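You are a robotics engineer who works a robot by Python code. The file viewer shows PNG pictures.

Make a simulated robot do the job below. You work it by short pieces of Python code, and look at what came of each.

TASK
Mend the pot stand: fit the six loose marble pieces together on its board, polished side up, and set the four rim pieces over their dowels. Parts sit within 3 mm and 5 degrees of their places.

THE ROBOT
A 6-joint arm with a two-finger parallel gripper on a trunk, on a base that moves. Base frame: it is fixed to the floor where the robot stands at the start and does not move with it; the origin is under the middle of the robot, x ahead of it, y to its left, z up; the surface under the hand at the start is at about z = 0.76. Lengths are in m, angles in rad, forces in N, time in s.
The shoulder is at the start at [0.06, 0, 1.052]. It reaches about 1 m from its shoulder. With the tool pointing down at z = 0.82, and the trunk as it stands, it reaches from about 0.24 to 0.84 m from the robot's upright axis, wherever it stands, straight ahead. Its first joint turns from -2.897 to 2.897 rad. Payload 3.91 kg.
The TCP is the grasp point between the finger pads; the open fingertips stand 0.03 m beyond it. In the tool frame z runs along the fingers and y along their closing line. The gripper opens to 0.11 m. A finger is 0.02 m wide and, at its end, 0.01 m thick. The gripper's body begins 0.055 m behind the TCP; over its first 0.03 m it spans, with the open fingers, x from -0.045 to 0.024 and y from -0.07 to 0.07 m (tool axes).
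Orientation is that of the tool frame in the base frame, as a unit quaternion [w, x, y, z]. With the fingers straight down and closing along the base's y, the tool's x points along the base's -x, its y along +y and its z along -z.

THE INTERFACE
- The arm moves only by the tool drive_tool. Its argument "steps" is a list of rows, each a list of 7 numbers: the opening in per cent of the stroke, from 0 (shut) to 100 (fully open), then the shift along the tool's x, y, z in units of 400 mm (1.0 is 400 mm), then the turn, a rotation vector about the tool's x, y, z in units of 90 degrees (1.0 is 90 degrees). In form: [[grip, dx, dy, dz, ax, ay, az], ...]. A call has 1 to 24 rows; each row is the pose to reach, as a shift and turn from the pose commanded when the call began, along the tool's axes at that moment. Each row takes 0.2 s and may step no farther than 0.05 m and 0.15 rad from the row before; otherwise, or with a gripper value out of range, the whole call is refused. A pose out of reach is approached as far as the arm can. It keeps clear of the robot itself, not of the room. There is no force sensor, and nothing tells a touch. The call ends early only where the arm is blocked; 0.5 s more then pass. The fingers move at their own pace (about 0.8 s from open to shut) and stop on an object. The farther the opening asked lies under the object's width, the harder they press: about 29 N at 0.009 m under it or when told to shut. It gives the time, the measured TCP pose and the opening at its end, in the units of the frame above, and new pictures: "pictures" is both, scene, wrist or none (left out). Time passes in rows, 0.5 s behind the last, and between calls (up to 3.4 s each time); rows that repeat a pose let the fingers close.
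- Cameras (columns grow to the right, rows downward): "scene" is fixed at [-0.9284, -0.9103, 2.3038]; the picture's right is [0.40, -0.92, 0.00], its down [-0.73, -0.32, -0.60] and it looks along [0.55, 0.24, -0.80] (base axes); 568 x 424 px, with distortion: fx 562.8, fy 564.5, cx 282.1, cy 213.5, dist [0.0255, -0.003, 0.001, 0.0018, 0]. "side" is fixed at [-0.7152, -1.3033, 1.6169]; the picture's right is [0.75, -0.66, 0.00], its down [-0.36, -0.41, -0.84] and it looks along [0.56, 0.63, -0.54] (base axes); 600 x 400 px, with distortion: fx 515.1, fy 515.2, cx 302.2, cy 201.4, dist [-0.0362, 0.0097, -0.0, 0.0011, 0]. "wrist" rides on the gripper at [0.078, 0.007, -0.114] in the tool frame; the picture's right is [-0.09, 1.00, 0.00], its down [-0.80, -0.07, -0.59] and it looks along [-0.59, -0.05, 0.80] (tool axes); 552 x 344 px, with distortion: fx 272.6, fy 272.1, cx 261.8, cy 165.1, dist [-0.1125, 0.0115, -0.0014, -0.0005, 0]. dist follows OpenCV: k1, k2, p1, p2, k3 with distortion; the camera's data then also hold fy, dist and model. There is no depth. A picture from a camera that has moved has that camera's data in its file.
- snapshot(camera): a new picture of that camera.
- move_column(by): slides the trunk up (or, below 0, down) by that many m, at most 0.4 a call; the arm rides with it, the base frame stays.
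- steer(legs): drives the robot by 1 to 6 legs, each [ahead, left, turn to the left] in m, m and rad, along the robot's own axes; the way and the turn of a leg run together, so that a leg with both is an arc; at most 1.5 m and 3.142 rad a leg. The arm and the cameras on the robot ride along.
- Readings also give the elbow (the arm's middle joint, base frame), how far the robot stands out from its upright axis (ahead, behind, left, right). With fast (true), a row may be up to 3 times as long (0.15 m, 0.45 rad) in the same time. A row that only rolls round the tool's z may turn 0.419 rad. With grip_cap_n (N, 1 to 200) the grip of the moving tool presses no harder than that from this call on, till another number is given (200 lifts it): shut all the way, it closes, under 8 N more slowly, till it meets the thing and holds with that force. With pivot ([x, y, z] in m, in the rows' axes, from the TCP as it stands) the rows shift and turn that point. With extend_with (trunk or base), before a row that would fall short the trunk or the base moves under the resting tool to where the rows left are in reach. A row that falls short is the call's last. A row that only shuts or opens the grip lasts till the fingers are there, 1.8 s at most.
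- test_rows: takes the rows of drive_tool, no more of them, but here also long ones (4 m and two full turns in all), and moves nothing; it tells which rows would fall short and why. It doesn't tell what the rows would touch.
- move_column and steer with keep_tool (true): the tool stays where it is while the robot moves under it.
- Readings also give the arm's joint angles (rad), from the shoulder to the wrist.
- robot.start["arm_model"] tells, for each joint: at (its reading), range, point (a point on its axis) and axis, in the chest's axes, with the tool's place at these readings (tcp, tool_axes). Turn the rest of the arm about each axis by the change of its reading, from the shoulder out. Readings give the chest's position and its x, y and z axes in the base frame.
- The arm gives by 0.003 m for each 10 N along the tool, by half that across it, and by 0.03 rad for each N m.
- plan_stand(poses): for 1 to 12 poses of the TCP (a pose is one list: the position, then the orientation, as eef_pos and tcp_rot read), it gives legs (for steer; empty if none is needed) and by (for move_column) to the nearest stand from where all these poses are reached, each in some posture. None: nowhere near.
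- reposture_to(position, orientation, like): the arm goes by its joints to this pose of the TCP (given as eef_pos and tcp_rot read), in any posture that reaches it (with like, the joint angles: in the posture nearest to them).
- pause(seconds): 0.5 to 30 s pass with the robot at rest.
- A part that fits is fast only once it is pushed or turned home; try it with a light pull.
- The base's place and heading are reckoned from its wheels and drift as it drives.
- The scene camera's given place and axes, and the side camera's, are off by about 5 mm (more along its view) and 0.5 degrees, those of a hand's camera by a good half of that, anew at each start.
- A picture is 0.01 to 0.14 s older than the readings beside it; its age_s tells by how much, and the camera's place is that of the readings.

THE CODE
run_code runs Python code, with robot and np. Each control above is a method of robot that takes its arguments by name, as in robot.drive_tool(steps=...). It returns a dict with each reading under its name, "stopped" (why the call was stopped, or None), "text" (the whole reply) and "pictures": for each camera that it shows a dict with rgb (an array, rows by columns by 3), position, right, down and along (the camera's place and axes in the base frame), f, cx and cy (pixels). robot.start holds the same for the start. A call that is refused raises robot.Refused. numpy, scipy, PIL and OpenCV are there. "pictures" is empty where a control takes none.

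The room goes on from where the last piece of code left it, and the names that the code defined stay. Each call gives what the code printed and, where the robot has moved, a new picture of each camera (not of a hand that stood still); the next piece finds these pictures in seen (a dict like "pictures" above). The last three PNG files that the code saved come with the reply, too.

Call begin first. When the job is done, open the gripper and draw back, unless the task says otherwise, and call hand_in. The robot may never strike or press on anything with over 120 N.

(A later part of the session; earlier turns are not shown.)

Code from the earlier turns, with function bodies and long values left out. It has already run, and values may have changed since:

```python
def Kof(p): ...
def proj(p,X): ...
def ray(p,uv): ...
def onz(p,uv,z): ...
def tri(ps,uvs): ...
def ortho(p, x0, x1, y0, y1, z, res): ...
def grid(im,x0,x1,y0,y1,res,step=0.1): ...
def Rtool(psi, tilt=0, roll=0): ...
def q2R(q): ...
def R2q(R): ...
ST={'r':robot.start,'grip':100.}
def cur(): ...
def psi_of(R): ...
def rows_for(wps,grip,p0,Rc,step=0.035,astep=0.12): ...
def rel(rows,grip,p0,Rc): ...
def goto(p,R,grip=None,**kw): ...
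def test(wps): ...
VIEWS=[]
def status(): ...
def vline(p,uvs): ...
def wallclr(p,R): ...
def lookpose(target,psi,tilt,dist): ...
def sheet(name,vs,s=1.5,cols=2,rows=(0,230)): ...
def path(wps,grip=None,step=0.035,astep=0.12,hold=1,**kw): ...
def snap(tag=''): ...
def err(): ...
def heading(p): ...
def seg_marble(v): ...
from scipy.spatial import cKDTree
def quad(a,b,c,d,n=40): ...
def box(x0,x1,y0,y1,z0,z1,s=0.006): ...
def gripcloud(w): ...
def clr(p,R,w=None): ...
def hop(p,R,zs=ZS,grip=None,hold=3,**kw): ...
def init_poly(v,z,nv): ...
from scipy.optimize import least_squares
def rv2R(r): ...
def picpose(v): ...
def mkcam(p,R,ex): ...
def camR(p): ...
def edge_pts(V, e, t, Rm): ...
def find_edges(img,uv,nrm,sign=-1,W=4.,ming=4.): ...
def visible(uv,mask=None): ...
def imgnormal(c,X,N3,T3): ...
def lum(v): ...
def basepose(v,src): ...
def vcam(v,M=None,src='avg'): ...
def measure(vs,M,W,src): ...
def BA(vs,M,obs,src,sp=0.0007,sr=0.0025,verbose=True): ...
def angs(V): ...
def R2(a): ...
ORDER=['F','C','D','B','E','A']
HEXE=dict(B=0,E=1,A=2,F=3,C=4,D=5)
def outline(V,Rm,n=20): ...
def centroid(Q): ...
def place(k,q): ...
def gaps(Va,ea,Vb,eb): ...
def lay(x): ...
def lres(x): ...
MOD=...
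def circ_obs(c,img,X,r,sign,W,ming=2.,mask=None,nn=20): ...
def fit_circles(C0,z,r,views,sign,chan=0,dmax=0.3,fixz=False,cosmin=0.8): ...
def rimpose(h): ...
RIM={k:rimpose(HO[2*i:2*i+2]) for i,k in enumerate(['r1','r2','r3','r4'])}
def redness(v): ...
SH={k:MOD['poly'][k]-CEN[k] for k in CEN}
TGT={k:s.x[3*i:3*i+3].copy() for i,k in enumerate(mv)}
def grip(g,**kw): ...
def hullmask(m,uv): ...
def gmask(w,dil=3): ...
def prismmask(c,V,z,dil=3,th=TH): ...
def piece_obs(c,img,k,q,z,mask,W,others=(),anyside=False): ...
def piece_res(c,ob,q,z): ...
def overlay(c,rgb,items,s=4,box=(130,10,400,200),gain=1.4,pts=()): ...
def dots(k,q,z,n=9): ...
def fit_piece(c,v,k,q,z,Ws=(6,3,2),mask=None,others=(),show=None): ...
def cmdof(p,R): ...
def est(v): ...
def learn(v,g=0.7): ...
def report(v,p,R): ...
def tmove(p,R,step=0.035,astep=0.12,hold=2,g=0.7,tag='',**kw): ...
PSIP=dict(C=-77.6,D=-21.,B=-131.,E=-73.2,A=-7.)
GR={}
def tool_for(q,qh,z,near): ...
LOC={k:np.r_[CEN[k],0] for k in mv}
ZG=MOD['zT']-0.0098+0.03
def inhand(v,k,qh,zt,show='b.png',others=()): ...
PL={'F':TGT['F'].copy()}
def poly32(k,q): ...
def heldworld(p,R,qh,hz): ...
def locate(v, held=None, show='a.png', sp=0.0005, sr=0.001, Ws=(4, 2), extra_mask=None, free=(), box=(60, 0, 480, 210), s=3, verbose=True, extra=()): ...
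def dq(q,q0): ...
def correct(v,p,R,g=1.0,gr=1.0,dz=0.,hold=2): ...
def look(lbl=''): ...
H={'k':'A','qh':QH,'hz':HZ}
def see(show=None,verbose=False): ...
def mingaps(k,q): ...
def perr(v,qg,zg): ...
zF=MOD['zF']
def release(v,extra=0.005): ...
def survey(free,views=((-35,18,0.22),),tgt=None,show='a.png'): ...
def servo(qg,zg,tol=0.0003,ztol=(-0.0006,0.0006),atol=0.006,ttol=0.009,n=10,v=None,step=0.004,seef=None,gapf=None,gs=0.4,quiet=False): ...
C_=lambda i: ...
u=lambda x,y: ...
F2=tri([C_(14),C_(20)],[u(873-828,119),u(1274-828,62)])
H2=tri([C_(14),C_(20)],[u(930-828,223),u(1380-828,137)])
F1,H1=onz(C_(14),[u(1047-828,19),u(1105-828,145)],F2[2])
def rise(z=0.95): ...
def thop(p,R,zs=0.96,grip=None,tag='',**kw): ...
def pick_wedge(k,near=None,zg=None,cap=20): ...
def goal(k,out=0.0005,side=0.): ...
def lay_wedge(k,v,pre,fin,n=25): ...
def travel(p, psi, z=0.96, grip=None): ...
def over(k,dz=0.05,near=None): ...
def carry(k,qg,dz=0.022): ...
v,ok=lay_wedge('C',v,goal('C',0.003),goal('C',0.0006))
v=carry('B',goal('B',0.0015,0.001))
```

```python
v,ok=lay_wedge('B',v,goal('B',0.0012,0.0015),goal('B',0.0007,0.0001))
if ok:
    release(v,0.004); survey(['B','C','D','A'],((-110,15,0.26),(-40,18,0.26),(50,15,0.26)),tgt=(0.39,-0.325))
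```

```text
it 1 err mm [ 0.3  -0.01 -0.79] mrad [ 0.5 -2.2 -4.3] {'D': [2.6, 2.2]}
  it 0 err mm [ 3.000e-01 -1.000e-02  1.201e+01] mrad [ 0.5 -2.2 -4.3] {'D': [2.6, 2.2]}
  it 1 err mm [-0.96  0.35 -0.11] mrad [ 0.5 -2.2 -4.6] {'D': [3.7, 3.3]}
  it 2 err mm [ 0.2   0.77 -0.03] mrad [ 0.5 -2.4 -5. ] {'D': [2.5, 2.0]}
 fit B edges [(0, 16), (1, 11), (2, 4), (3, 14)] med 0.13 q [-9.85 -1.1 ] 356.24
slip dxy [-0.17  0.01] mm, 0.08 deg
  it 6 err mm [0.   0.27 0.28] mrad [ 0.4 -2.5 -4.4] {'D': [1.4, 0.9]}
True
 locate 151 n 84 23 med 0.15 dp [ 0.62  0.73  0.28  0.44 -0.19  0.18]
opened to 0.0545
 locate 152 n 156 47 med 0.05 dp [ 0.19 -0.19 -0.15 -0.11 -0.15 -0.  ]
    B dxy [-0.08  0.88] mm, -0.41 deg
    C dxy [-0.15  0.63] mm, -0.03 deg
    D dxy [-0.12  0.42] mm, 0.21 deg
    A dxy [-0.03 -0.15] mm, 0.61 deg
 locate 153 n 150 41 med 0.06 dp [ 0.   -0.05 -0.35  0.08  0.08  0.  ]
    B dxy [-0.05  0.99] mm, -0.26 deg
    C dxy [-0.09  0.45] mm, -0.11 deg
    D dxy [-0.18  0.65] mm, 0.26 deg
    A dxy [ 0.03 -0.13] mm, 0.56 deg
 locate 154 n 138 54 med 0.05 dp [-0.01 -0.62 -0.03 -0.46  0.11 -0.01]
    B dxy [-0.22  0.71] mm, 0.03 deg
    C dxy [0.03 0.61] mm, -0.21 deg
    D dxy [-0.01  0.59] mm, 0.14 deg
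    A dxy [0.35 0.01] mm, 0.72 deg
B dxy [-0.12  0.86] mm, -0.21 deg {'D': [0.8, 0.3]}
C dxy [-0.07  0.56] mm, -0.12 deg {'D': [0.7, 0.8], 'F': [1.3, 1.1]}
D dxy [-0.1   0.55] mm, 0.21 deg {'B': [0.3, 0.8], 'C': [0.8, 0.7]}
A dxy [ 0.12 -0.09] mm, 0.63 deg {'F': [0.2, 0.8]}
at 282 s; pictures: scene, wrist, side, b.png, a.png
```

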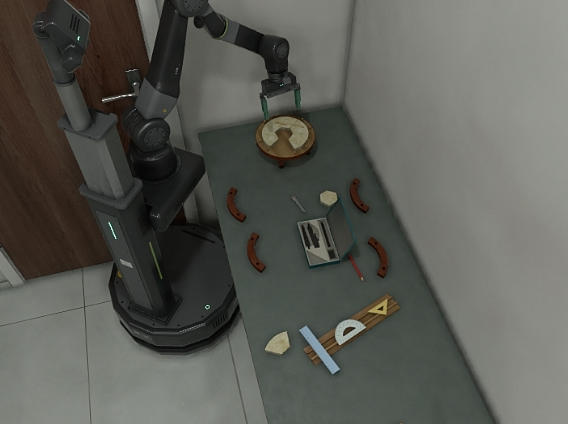

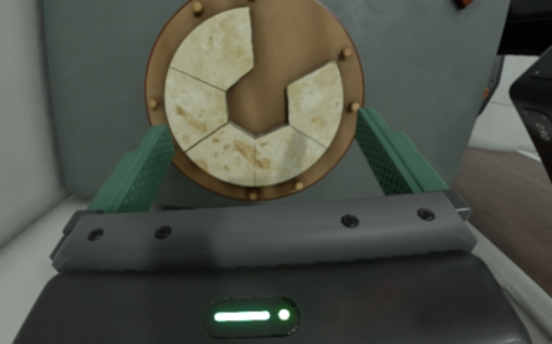

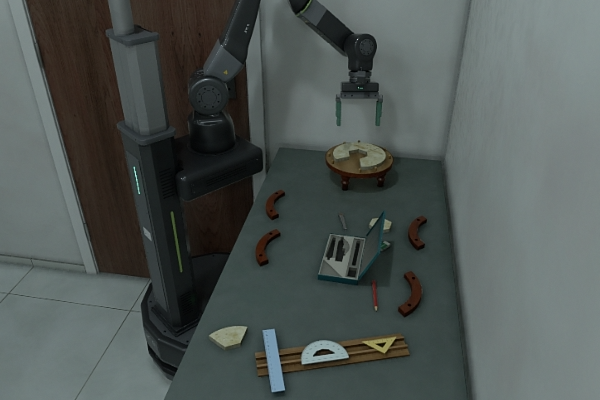

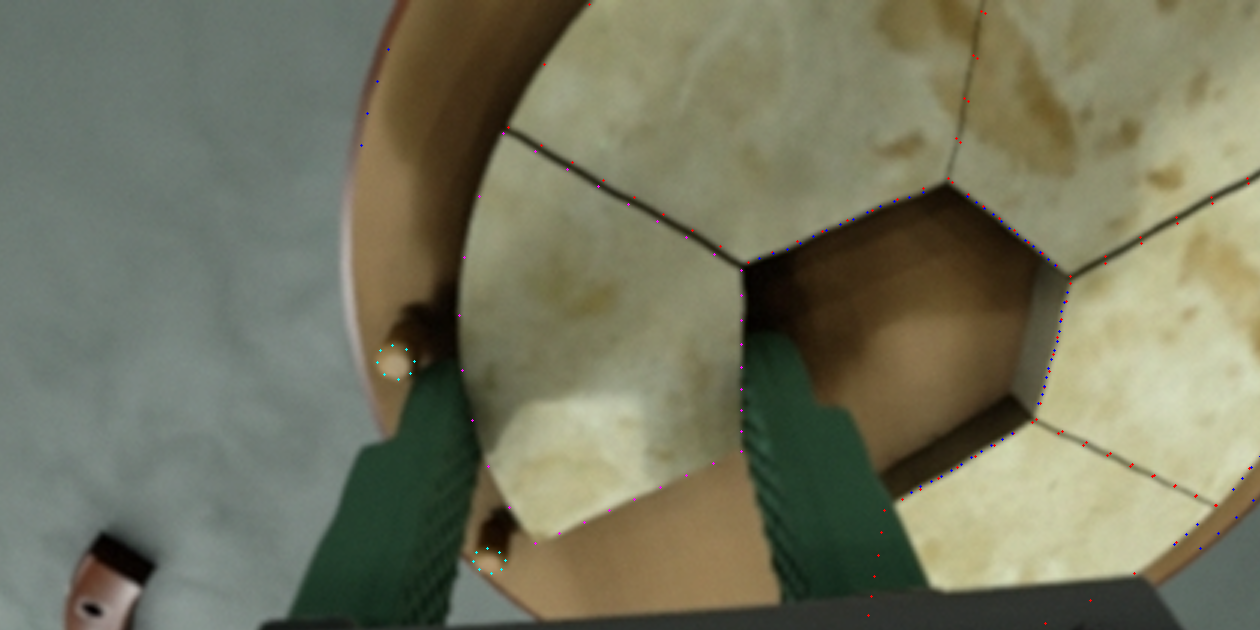

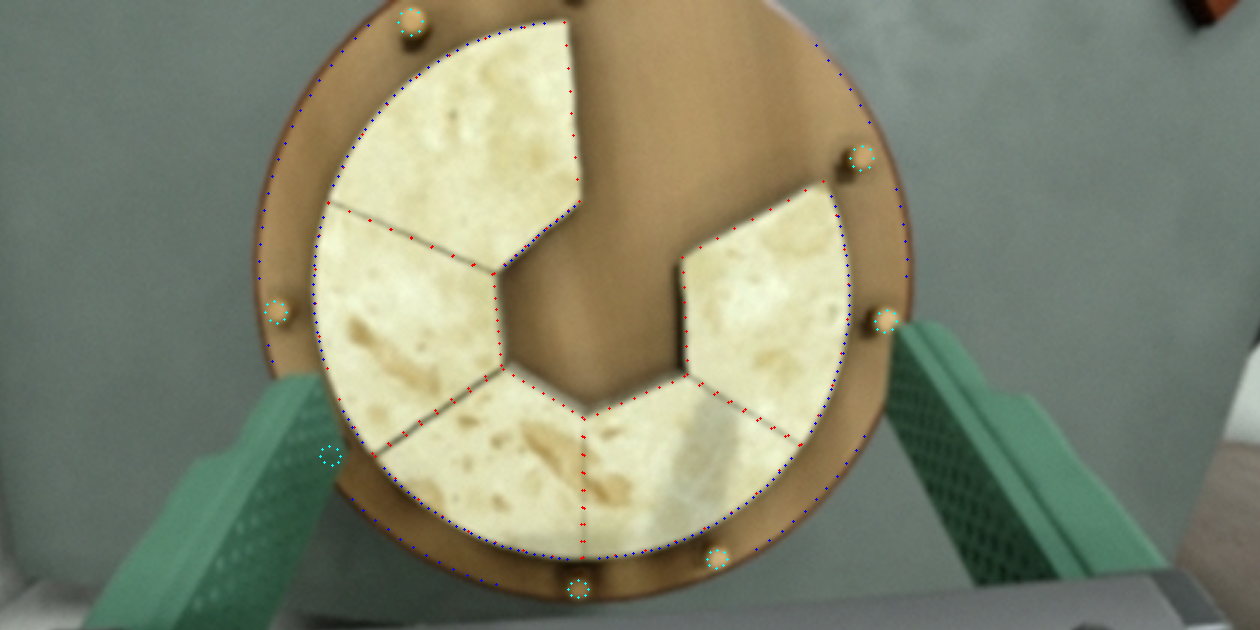

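```python
over('E'); pick_wedge('E'); v=carry('E',goal('E',0.003))
```

```text
view 155 est-want mm [-0.4   1.19 -0.45] mrad [6.1 2.5 2.7] w 0.0686
 fit E edges [(0, 26), (1, 14), (2, 14), (3, 13)] med 0.11 q [-318.69 -624.81] -0.06
dxy [-0.    1.05] mm, -0.06 deg
 view 156 est-want mm [0.17 0.63 0.56] mrad [ 0.5 -1.5 -6.1] w 0.0686
 fit E edges [(0, 26), (1, 14), (2, 14), (3, 14)] med 0.09 q [-318.92 -625.16] -0.13
 view 157 est-want mm [-0.58 -0.66 -0.14] mrad [ 0.1 -2.8 -4.1] w 0.0686
 fit E edges [(0, 26), (1, 14), (2, 14), (3, 14)] med 0.12 q [-319.36 -625.79] -0.10
width 0.052 expected 0.05256644915842104
hz -0.019883109419942313 planned [-0.04 -1.98] 202.293409464865
 fit E edges [(0, 16), (1, 14), (3, 14)] med 0.11 q [-0.28 -1.75] 202.45
 fit E edges [(0, 16), (1, 14), (3, 14)] med 0.09 q [-0.22 -1.73] 202.43
[ 0.3378 -0.3489  0.8921] -73.3 {'case': np.float64(0.226), 'zmin': np.float64(0.862), 'wall': (0.153, 0.229)}
 view 160 est-want mm [1.02 1.21 0.54] mrad [ 5.4 -0.8  0.3] w 0.052
 fit E edges [(0, 14), (1, 4), (3, 13)] med 0.09 q [-0.14 -1.71] 202.29
 locate 161 n 109 35 med 0.13 dp [-0.48 -0.94 -0.1  -0.52 -0.03  0.22]
at 309 s; pictures: scene, wrist, side, b.png, a.png
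```

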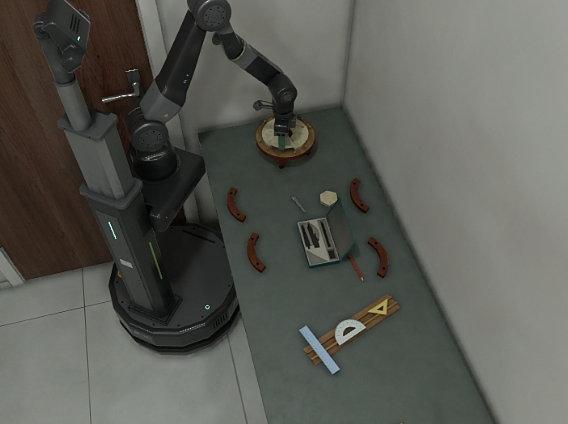

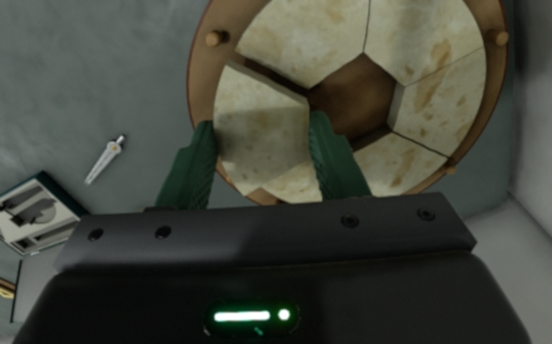

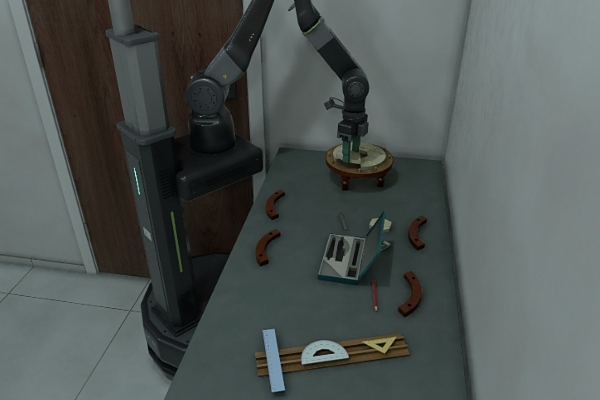

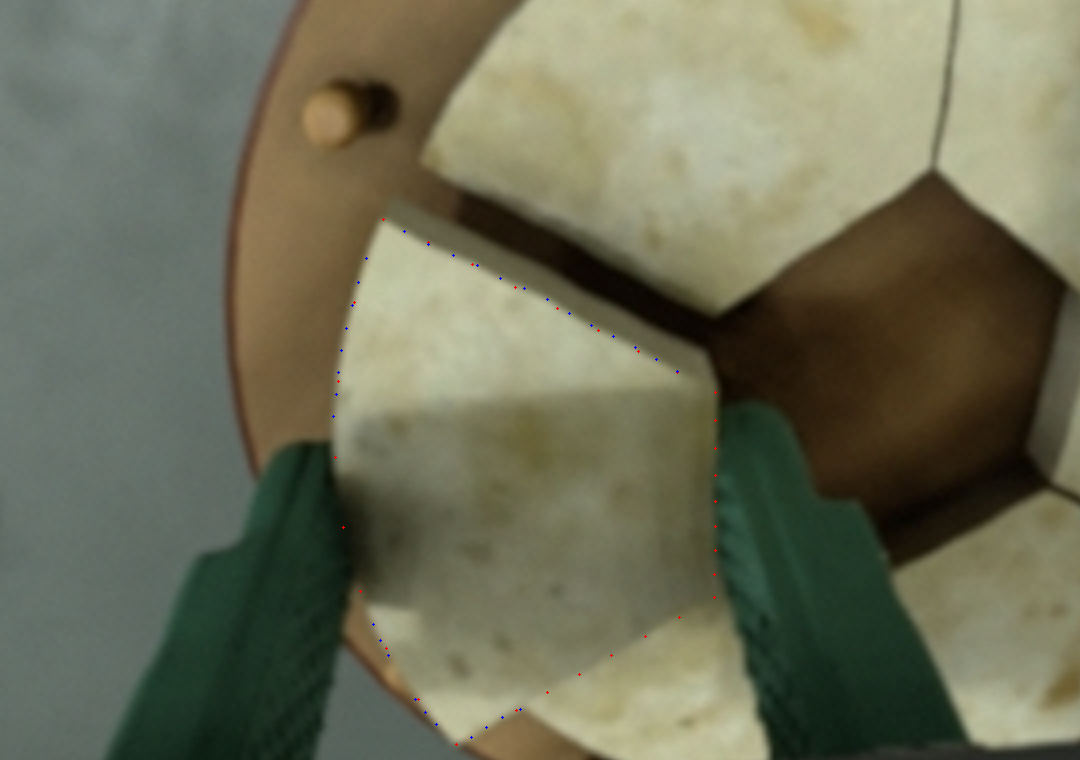

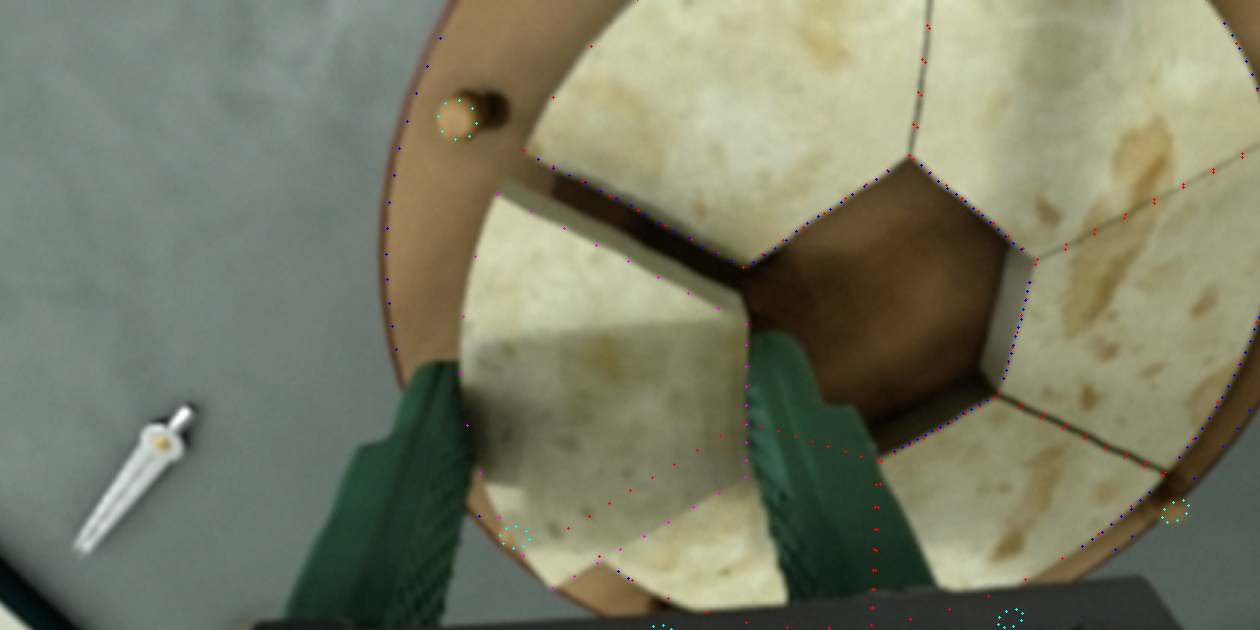

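```python
v,ok=lay_wedge('E',v,goal('E',0.003),goal('E',0.0006))
if ok:
    release(v,0.004); survey(['E','B','C','D','A'],((-110,20,0.26),(-40,22,0.26),(40,20,0.26)),tgt=(0.39,-0.33))
    print(mingaps('hex',TGT['hex']))
```

```text
it 1 err mm [ 0.22 -0.32  0.3 ] mrad [ 4.5 -0.3 -2.8] {'A': [2.3, 2.0], 'B': [3.4, 3.3]}
  it 0 err mm [ 0.22 -0.32 13.1 ] mrad [ 4.5 -0.3 -2.8] {'A': [2.3, 2.0], 'B': [3.4, 3.3]}
  it 1 err mm [ 0.27 -0.45 -1.53] mrad [ 5.6 -1.2 -2.7] {'A': [2.2, 1.9], 'B': [3.6, 3.4]}
  it 2 err mm [-0.5  -0.75 -0.42] mrad [ 5.4 -1.3 -2.7] {'A': [2.6, 2.2], 'B': [4.1, 4.0]}
 fit E edges [(0, 16), (1, 14), (3, 14)] med 0.24 q [-0.49 -1.77] 201.96
slip dxy [-0.35 -0.06] mm, -0.33 deg
  it 2 err mm [ 0.18 -0.14  0.7 ] mrad [ 5.2 -1.4 -3.1] {'A': [1.2, 0.9], 'B': [2.0, 1.8]}
True
 locate 167 n 85 33 med 0.13 dp [ 0.69 -0.99  0.01 -0.33 -0.39 -0.23]
opened to 0.0561
 locate 168 n 144 45 med 0.05 dp [-0.4  -0.03  0.17 -0.03  0.26  0.02]
    E dxy [-1.26 -0.36] mm, -0.00 deg
    B dxy [-0.05  0.71] mm, -0.27 deg
    C dxy [-0.18  0.52] mm, -0.11 deg
    D dxy [-0.17  0.35] mm, 0.19 deg
    A dxy [ 0.13 -0.04] mm, 0.63 deg
 locate 169 n 133 44 med 0.04 dp [ 0.08  0.15 -0.18  0.09 -0.07 -0.01]
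    E dxy [-1.12 -0.32] mm, -0.00 deg
    B dxy [-0.    0.82] mm, -0.16 deg
    C dxy [-0.12  0.53] mm, -0.10 deg
    D dxy [-0.08  0.62] mm, 0.21 deg
    A dxy [0.17 0.02] mm, 0.60 deg
 locate 170 n 157 39 med 0.05 dp [-0.01  0.11  0.74 -0.01  0.13 -0.01]
    E dxy [-1.08 -0.59] mm, 0.24 deg
    B dxy [-0.01  0.77] mm, -0.20 deg
    C dxy [-0.21  0.53] mm, -0.13 deg
    D dxy [-0.07  0.47] mm, 0.26 deg
    A dxy [0.22 0.04] mm, 0.56 deg
E dxy [-1.15 -0.43] mm, 0.08 deg {'A': [1.6, 1.4], 'B': [2.2, 2.2]}
B dxy [-0.02  0.77] mm, -0.21 deg {'E': [2.2, 2.2], 'D': [0.7, 0.2]}
C dxy [-0.17  0.53] mm, -0.11 deg {'D': [0.7, 0.7], 'F': [1.3, 1.1]}
D dxy [-0.11  0.48] mm, 0.22 deg {'B': [0.2, 0.7], 'C': [0.7, 0.7]}
A dxy [0.17 0.01] mm, 0.60 deg {'F': [0.1, 0.7], 'E': [1.4, 1.6]}
{'F': [0.8, 0.8], 'A': [0.5, 0.8], 'D': [1.1, 1.3], 'C': [0.7, 0.5], 'B': [1.3, 1.2], 'E': [2.0, 2.0]}
at 322 s; pictures: scene, wrist, side, b.png, a.png
```

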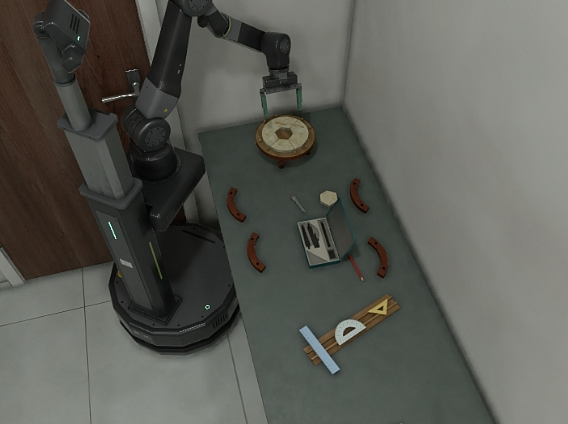

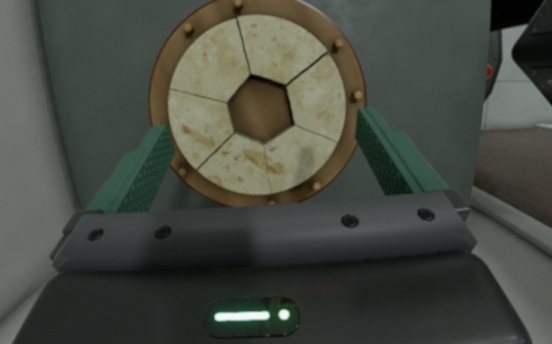

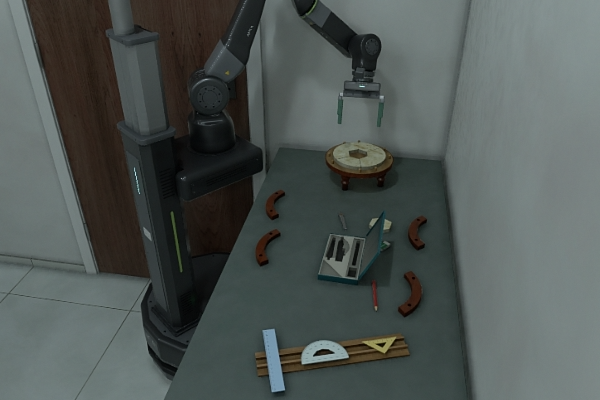

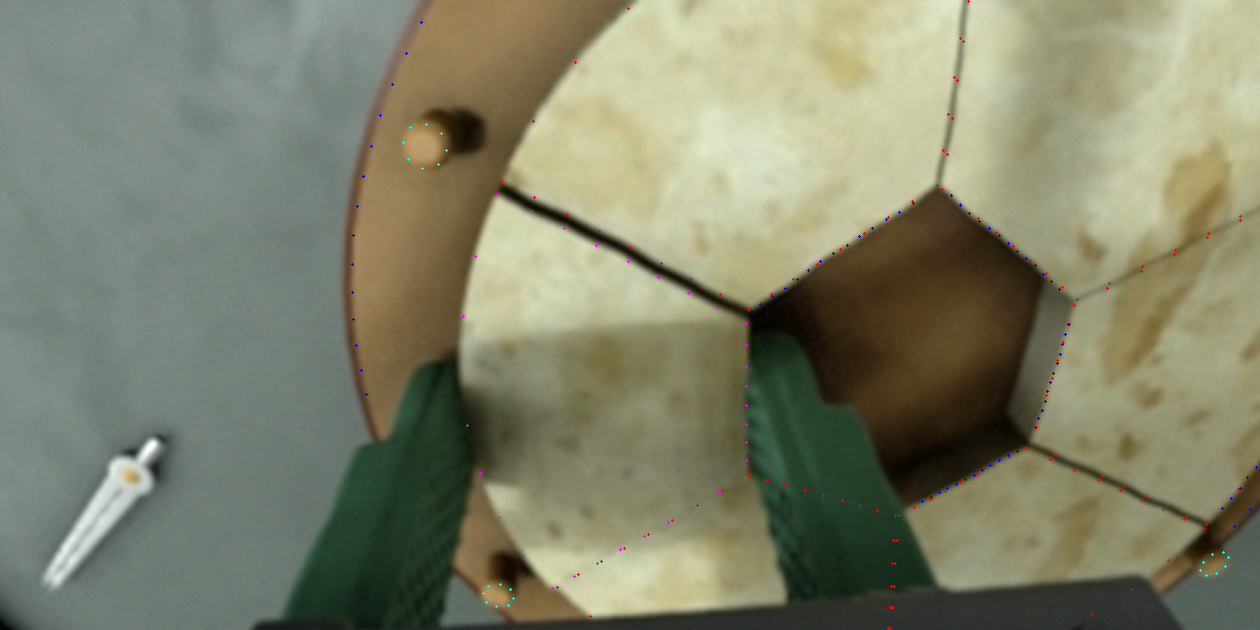

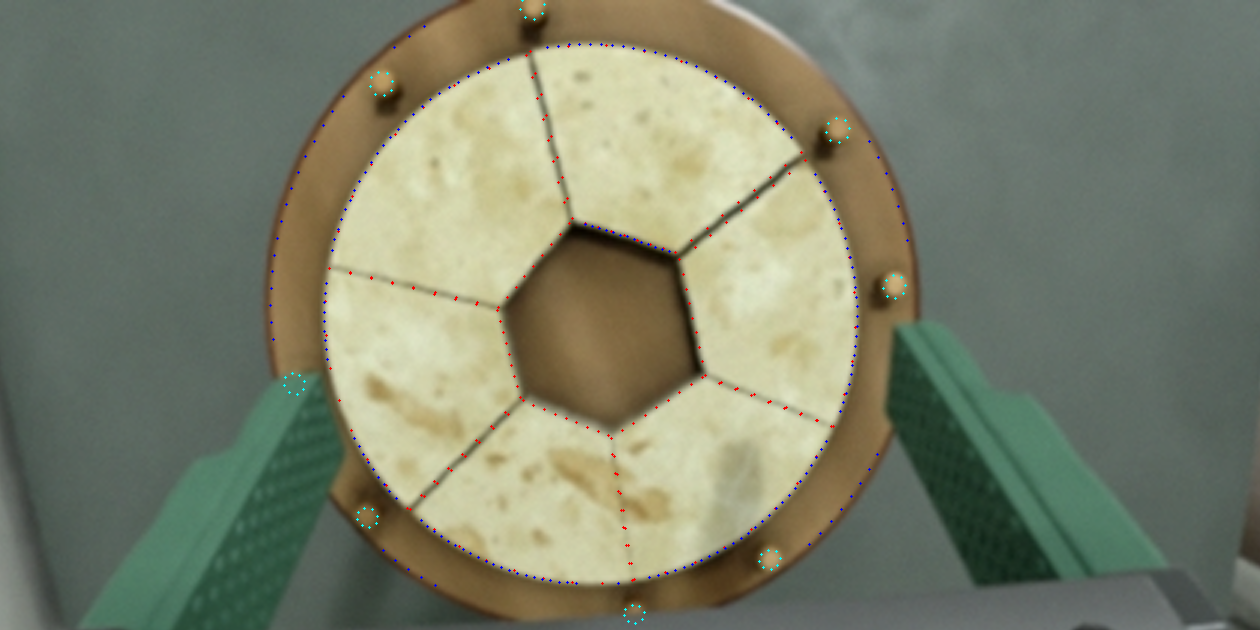

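```python
V=place('hex',TGT['hex'])
def hgap(q): return np.concatenate([gaps(place(j,PL[j]),2,place('hex',q),HEXE[j]) for j in ORDER])
s=least_squares(lambda q:(hgap(q)-hgap(q).mean())*1000,TGT['hex'],x_scale=[1e-3,1e-3,1e-2]); HEXG=s.x; print(dq(HEXG,TGT['hex']),mingaps('hex',HEXG))
n0=len(VIEWS)
for psi,xy in((-60,(0.22,-0.59)),(-130,(0.19,-0.60))):
    travel(xy,psi,z=0.99,grip=100); goto(*ST['cmd'],hold=2); v=snap('lid')
sheet('a.png',VIEWS[n0:],s=3,cols=1,rows=(0,200))
```

```text
dxy [-0.5   0.15] mm, -0.01 deg {'F': [1.2, 1.3], 'A': [0.6, 0.9], 'D': [1.1, 1.4], 'C': [1.2, 1.0], 'B': [0.8, 0.7], 'E': [1.6, 1.5]}
at 332 s; pictures: scene, wrist, side, a.png
```

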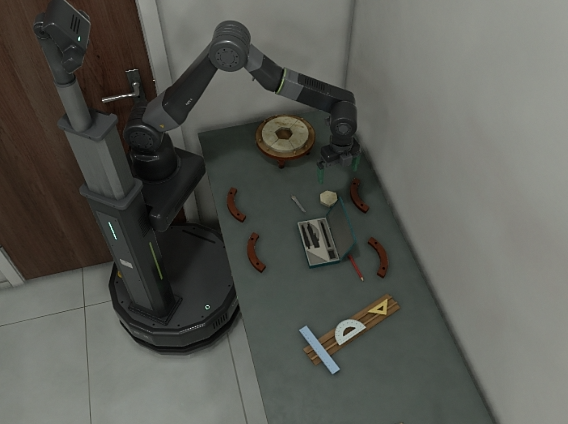

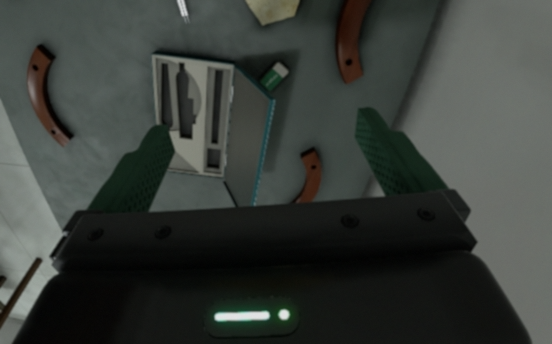

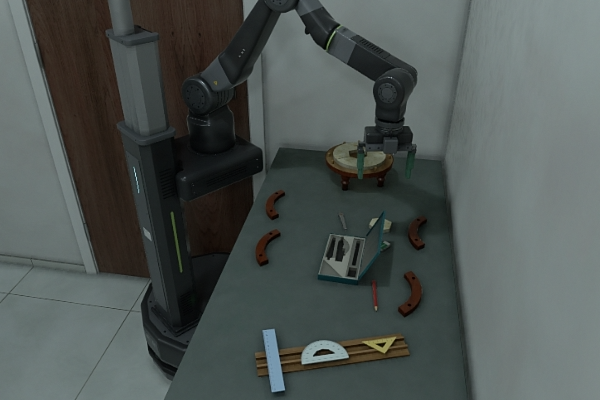

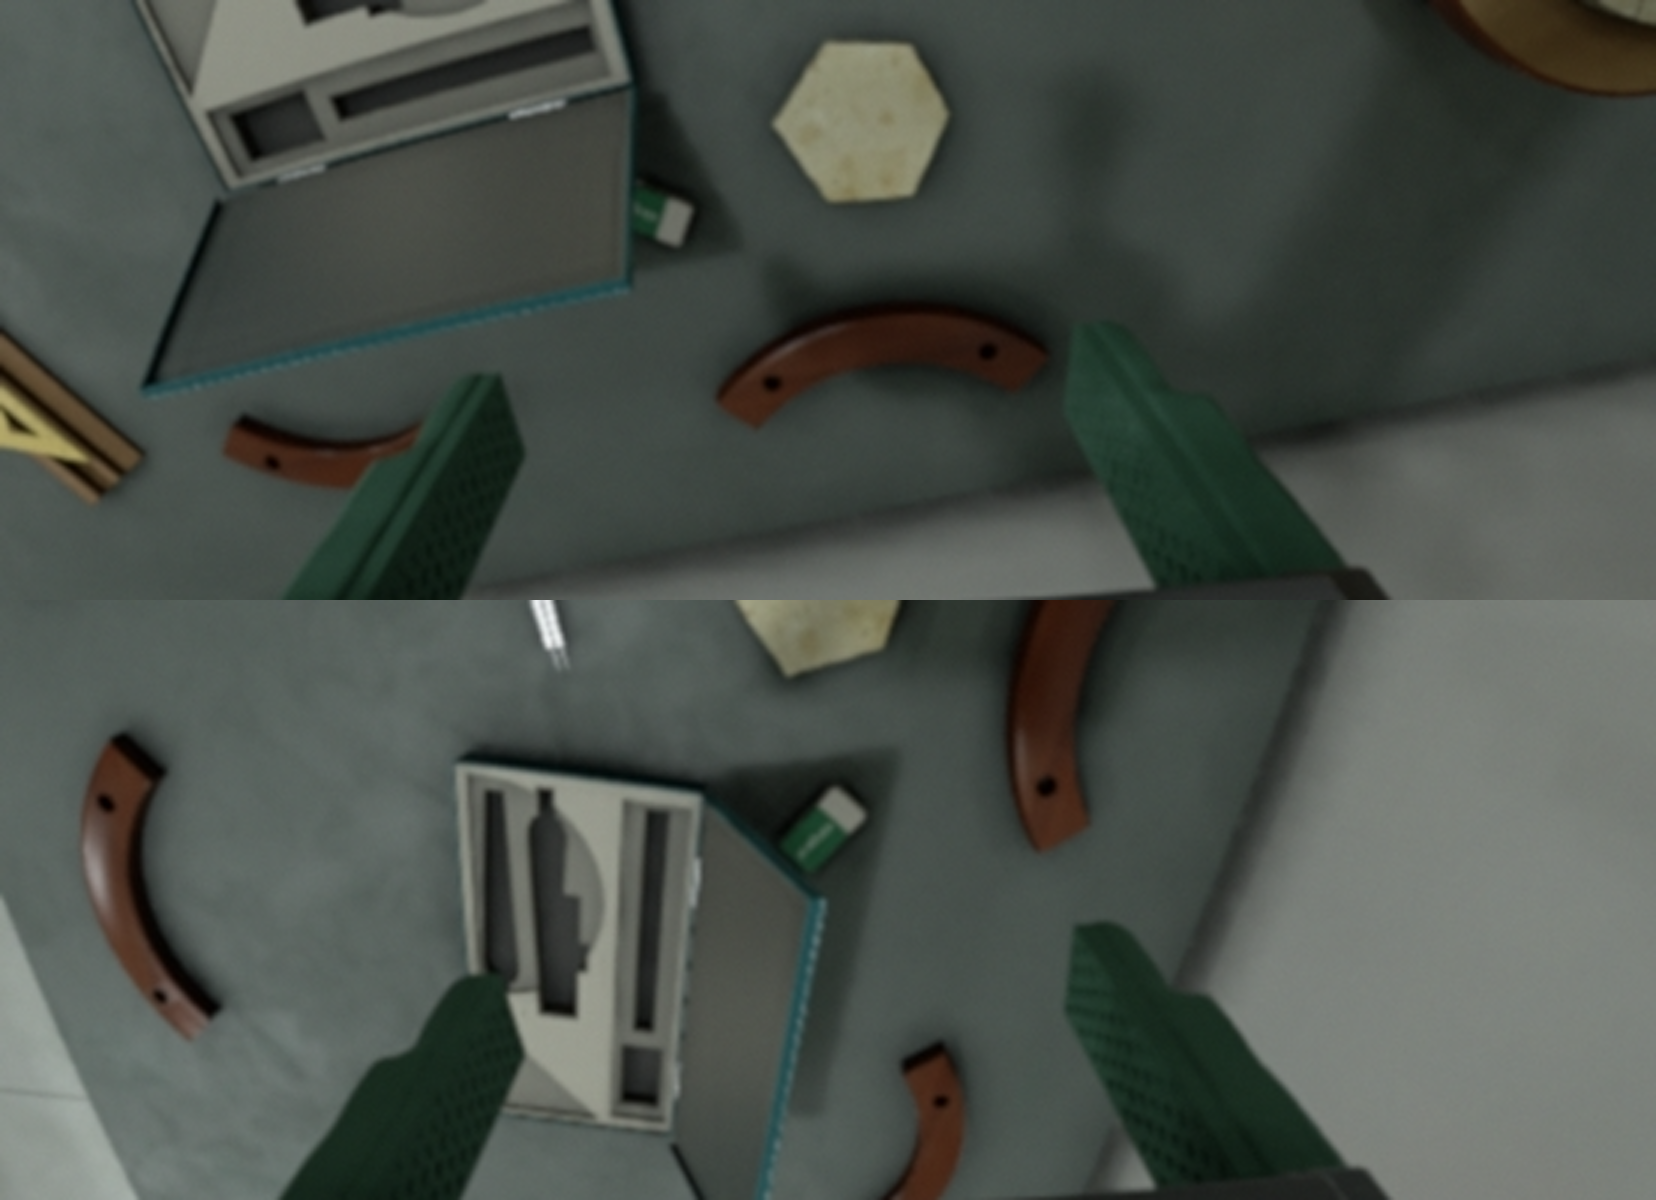

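```python
a_,b_=VIEWS[-2]['id'],VIEWS[-1]['id']
L1=tri([C_(a_),C_(b_),C_(13)],[(630/3,288/3),(824/3,300/3),u(227,62)]); L2=tri([C_(a_),C_(21),C_(20)],[(143/3,392/3),u(324,55),u(1482-828,217)]); print(L1,L2)
CASE=cKDTree(np.vstack([quad(H1,H2,L1,L2),quad(H1,H2,F1,F2)]))
V=SH['hex']; n1=edge_pts(V,1,np.array([.5]),1)[1][0]; n4=edge_pts(V,4,np.array([.5]),1)[1][0]
n=(n4-n1); n/=np.linalg.norm(n); t=np.array([-n[1],n[0]]); print('dir',np.degrees(np.arctan2(n[1],n[0])),np.round(np.c_[V@n,V@t]*1000,1))
m1=(V[1]+V[2])/2; m4=(V[4]+V[5])/2; g=(m1+m4)/2; wh=(m4-m1)@n; print(g,wh,m1@t,m4@t)
ZH=MOD['zT']-0.004+0.03
for psi in(np.degrees(np.arctan2(n[1],n[0]))-90,np.degrees(np.arctan2(n[1],n[0]))-270):
    print(psi,clr(np.r_[LOC['hex'][:2]+g,ZH],Rtool(psi),wh+0.016))
for k,(c,a) in RIM.items():
    g_=c+0.0966*np.array([np.cos(a),np.sin(a)])
    for psi in(np.degrees(a)+90,np.degrees(a)-90):
        psi=(psi-heading(g_)+180)%360-180+heading(g_)
        print(k,np.round(g_,4),round(psi,1),clr(np.r_[g_,0.793],Rtool(psi),0.045),test([(np.r_[g_,0.793],Rtool(psi))])[:230])
```

```text
[ 0.18406392 -0.62191591  0.86898366] [ 0.04030093 -0.72447417  0.87166962]
dir 116.68923170762184 [[  1.   34.3]
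 [-28.9  13.9]
 [-27.7 -19.3]
 [  3.5 -31.9]
 [ 28.  -15.9]
 [ 29.1  13.7]]
[0.00164506 0.00098009] 0.05690877071472813 -0.0026984103809125407 -0.0011215779420360626
26.689231707621843 {'case': np.float64(0.029), 'zmin': np.float64(0.768), 'wall': (0.382, 0.106)}
-153.31076829237816 {'case': np.float64(0.034), 'zmin': np.float64(0.768), 'wall': (0.334, 0.109)}
r1 [ 0.0768 -0.2697] -138.7 {'case': np.float64(0.169), 'zmin': np.float64(0.763), 'wall': (0.282, 0.446)} every row is in reach
r1 [ 0.0768 -0.2697] 41.3 {'case': np.float64(0.178), 'zmin': np.float64(0.763), 'wall': (0.34, 0.447)} every row is in reach
r2 [-0.0692 -0.4163] -144.4 {'case': np.float64(0.122), 'zmin': np.float64(0.763), 'wall': (0.488, 0.423)} every row is in reach
r2 [-0.0692 -0.4163] 35.6 {'case': np.float64(0.122), 'zmin': np.float64(0.763), 'wall': (0.545, 0.422)} every row is in reach
r3 [ 0.288  -0.6429] -145.7 {'case': np.float64(0.029), 'zmin': np.float64(0.763), 'wall': (0.349, 0.022)} every row is in reach
r3 [ 0.288  -0.6429] 34.3 {'case': np.float64(0.044), 'zmin': np.float64(0.763), 'wall': (0.405, 0.021)} every row is in reach
r4 [ 0.0915 -0.8106] 32.9 {'case': np.float64(0.026), 'zmin': np.float64(0.763), 'wall': (0.662, 0.012)} would fall short: row 1 (row 1: joint 3 at its end (1 is at the shoulder); short by 0.028 m and 0.262 rad; no clear posture reaches the last pose from here; it does with the base 0.0 m ahead and -0.1 to the left; it does with the 
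r4 [ 0.0915 -0.8106] -147.1 {'case': np.float64(0.025), 'zmin': np.float64(0.763), 'wall': (0.607, 0.013)} would fall short: row 1 (row 1: joint 3 at its end (1 is at the shoulder); short by 0.03 m and 0.035 rad; no clear posture reaches the last pose from here; it does with the base 0.0 m ahead and -0.1 to the left; it does with the t
at 332 s; pictures: scene, wrist, side
```

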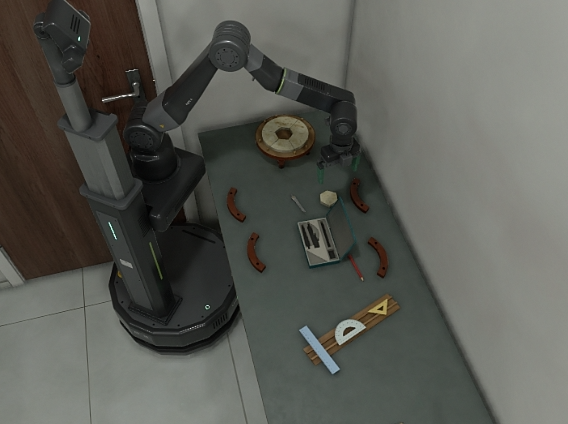

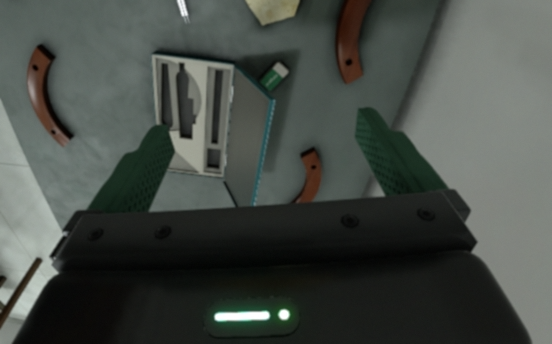

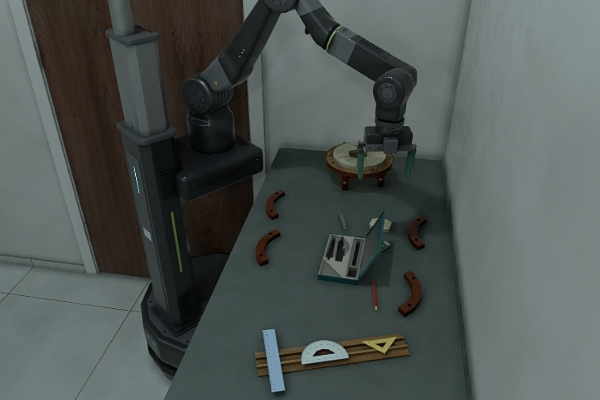

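```python
g=n*0.0001+t*(-0.005); psi=np.degrees(np.arctan2(n[1],n[0]))-270
GR['hex']=dict(qh=np.r_[R2(-np.radians(psi))@(-g),-np.radians(psi)],w=0.0575,n=n,psi=psi); PSIP['hex']=105.
over('hex',dz=0.05); pick_wedge('hex',zg=ZH)
v=VIEWS[-1]; inhand(v,'hex',H['qh'],H['hz'])
```

```text
view 173 est-want mm [-1.91  0.94 -1.63] mrad [2.5 1.5 1.6] w 0.0737
 fit hex edges [(0, 14), (1, 14), (2, 14), (4, 14), (5, 14)] med 0.12 q [ 240.97 -565.3 ] -0.15
dxy [-0.82 -0.12] mm, -0.15 deg
 view 174 est-want mm [-1.06  0.16 -0.84] mrad [2.2 0.5 3.3] w 0.0737
 fit hex edges [(0, 14), (1, 14), (2, 14), (3, 14), (4, 14), (5, 14)] med 0.16 q [ 240.95 -565.54] -0.25
 view 175 est-want mm [-0.82  0.25 -0.08] mrad [ 0.2  0.6 -0.6] w 0.0737
 fit hex edges [(0, 14), (1, 14), (2, 14), (3, 14), (4, 14), (5, 14)] med 0.18 q [ 241.56 -565.73] -0.16
 view 176 est-want mm [-0.28  0.07  1.23] mrad [ 1.1  0.4 -3.3] w 0.0737
 fit hex edges [(0, 14), (1, 14), (2, 14), (3, 14), (4, 14), (5, 14)] med 0.20 q [ 240.93 -565.7 ] -0.06
 view 177 est-want mm [ 0.21 -0.44 -0.92] mrad [ 1.2  0.4 -4.6] w 0.0737
 fit hex edges [(0, 14), (1, 14), (2, 14), (3, 14), (4, 14), (5, 14)] med 0.19 q [ 241.63 -566.13] -0.28
 view 178 est-want mm [ 0.07 -0.39  0.11] mrad [ 0.9  0.7 -0.5] w 0.0737
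 fit hex edges [(0, 14), (1, 14), (2, 14), (3, 14), (4, 14), (5, 14)] med 0.17 q [ 241.43 -565.74] -0.08
 view 179 est-want mm [ 0.22 -0.69  0.01] mrad [ 1.   0.7 -3.9] w 0.0737
 fit hex edges [(0, 14), (1, 14), (2, 14), (3, 14), (4, 14), (5, 14)] med 0.18 q [ 241.44 -565.67] -0.08
 view 180 est-want mm [-0.08  0.39  0.37] mrad [ 0.6 -0.6 -3.7] w 0.0737
 fit hex edges [(0, 14), (1, 14), (2, 14), (3, 14), (4, 14), (5, 14)] med 0.17 q [ 241.65 -565.68] -0.11
width 0.0569 expected 0.0575
hz -0.02552010402504945 planned [5.  0.1] 153.31076829237816
 fit hex edges [(0, 14), (2, 14), (3, 13), (5, 14)] med 0.17 q [5.42 0.37] 153.60
 fit hex edges [(0, 14), (2, 14), (3, 12), (5, 14)] med 0.19 q [5.52 0.36] 153.54
 fit hex edges [(0, 14), (2, 14), (3, 12), (5, 14)] med 0.19 q [5.52 0.36] 153.54
at 343 s; pictures: scene, wrist, side, a.png, b.png
```

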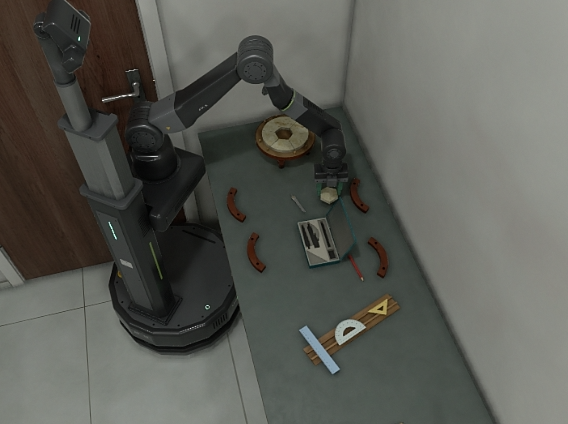

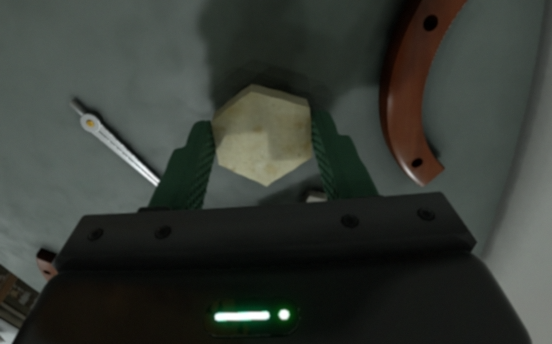

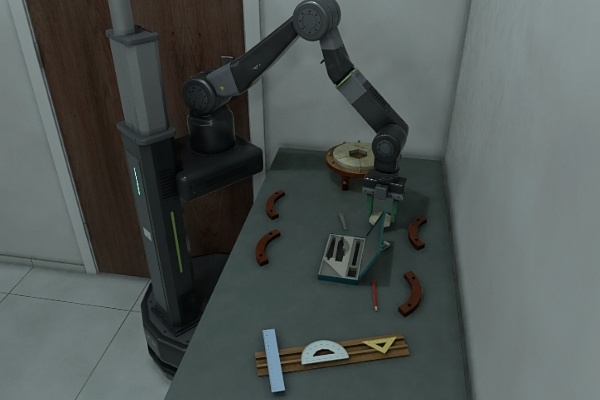

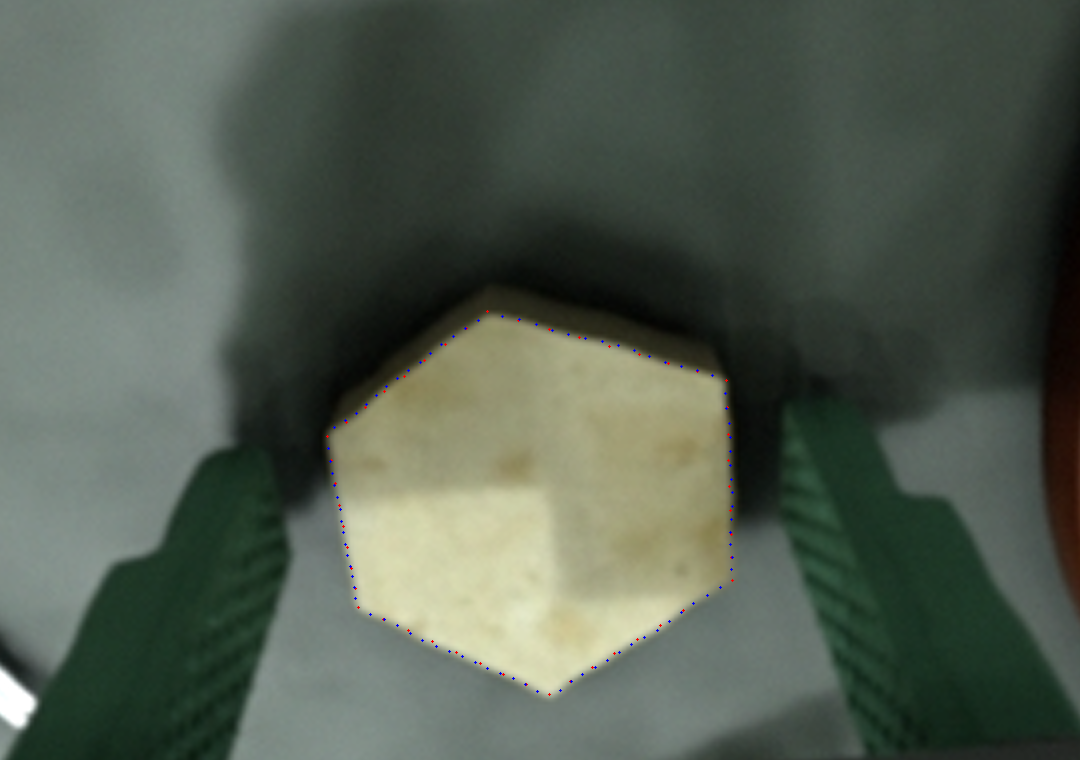

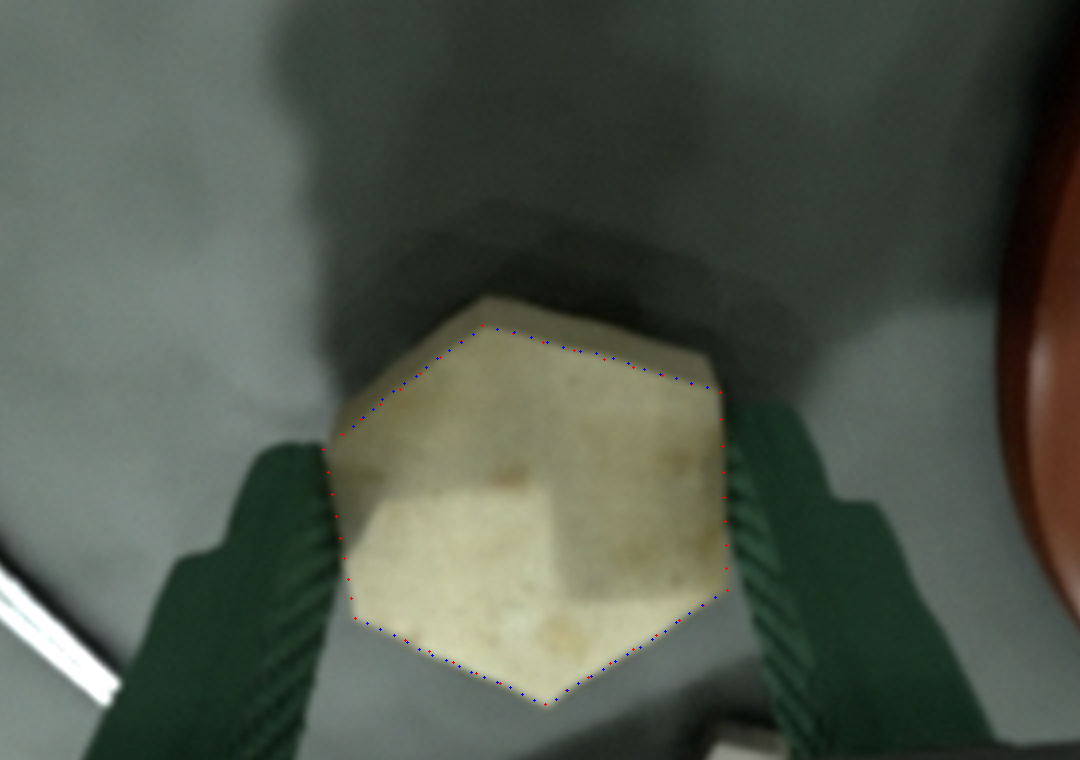

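```python
qh0=H['qh'].copy()
v=carry('hex',HEXG,dz=0.022); print('slip',dq(H['qh'],qh0))
v,ok=servo(HEXG,zF+0.0140,tol=0.0003,ztol=(-0.0007,0.0008),v=v,quiet=True,atol=0.005,n=25)
v=see('a.png',True)
```

```text
[ 0.3946 -0.3349  0.8977] 104.6 {'case': np.float64(0.292), 'zmin': np.float64(0.868), 'wall': (0.094, 0.168)}
 view 183 est-want mm [ 2.97 -0.84 -0.29] mrad [-0.9  3.5 -5.3] w 0.0569
 fit hex edges [(1, 3), (2, 5), (3, 11)] med 0.08 q [ 4.33 -3.1 ] 154.10
 locate 184 n 82 39 med 0.11 dp [ 0.01  0.85  0.32 -0.06  0.36  0.  ]
slip dxy [-1.19 -3.45] mm, 0.56 deg
  it 5 err mm [-0.14  0.09 -0.04] mrad [-1.1  3.6  4.8] {'F': [1.5, 1.4], 'A': [0.7, 0.9], 'D': [1.1, 1.3], 'C': [1.3, 1.0], 'B': [0.7, 0.5], 'E': [1.5, 1.4]}
 locate 190 n 70 38 med 0.13 dp [ 0.16 -0.89  0.57 -0.13  0.38 -0.03]
at 358 s; pictures: scene, wrist, side, b.png, a.png
```

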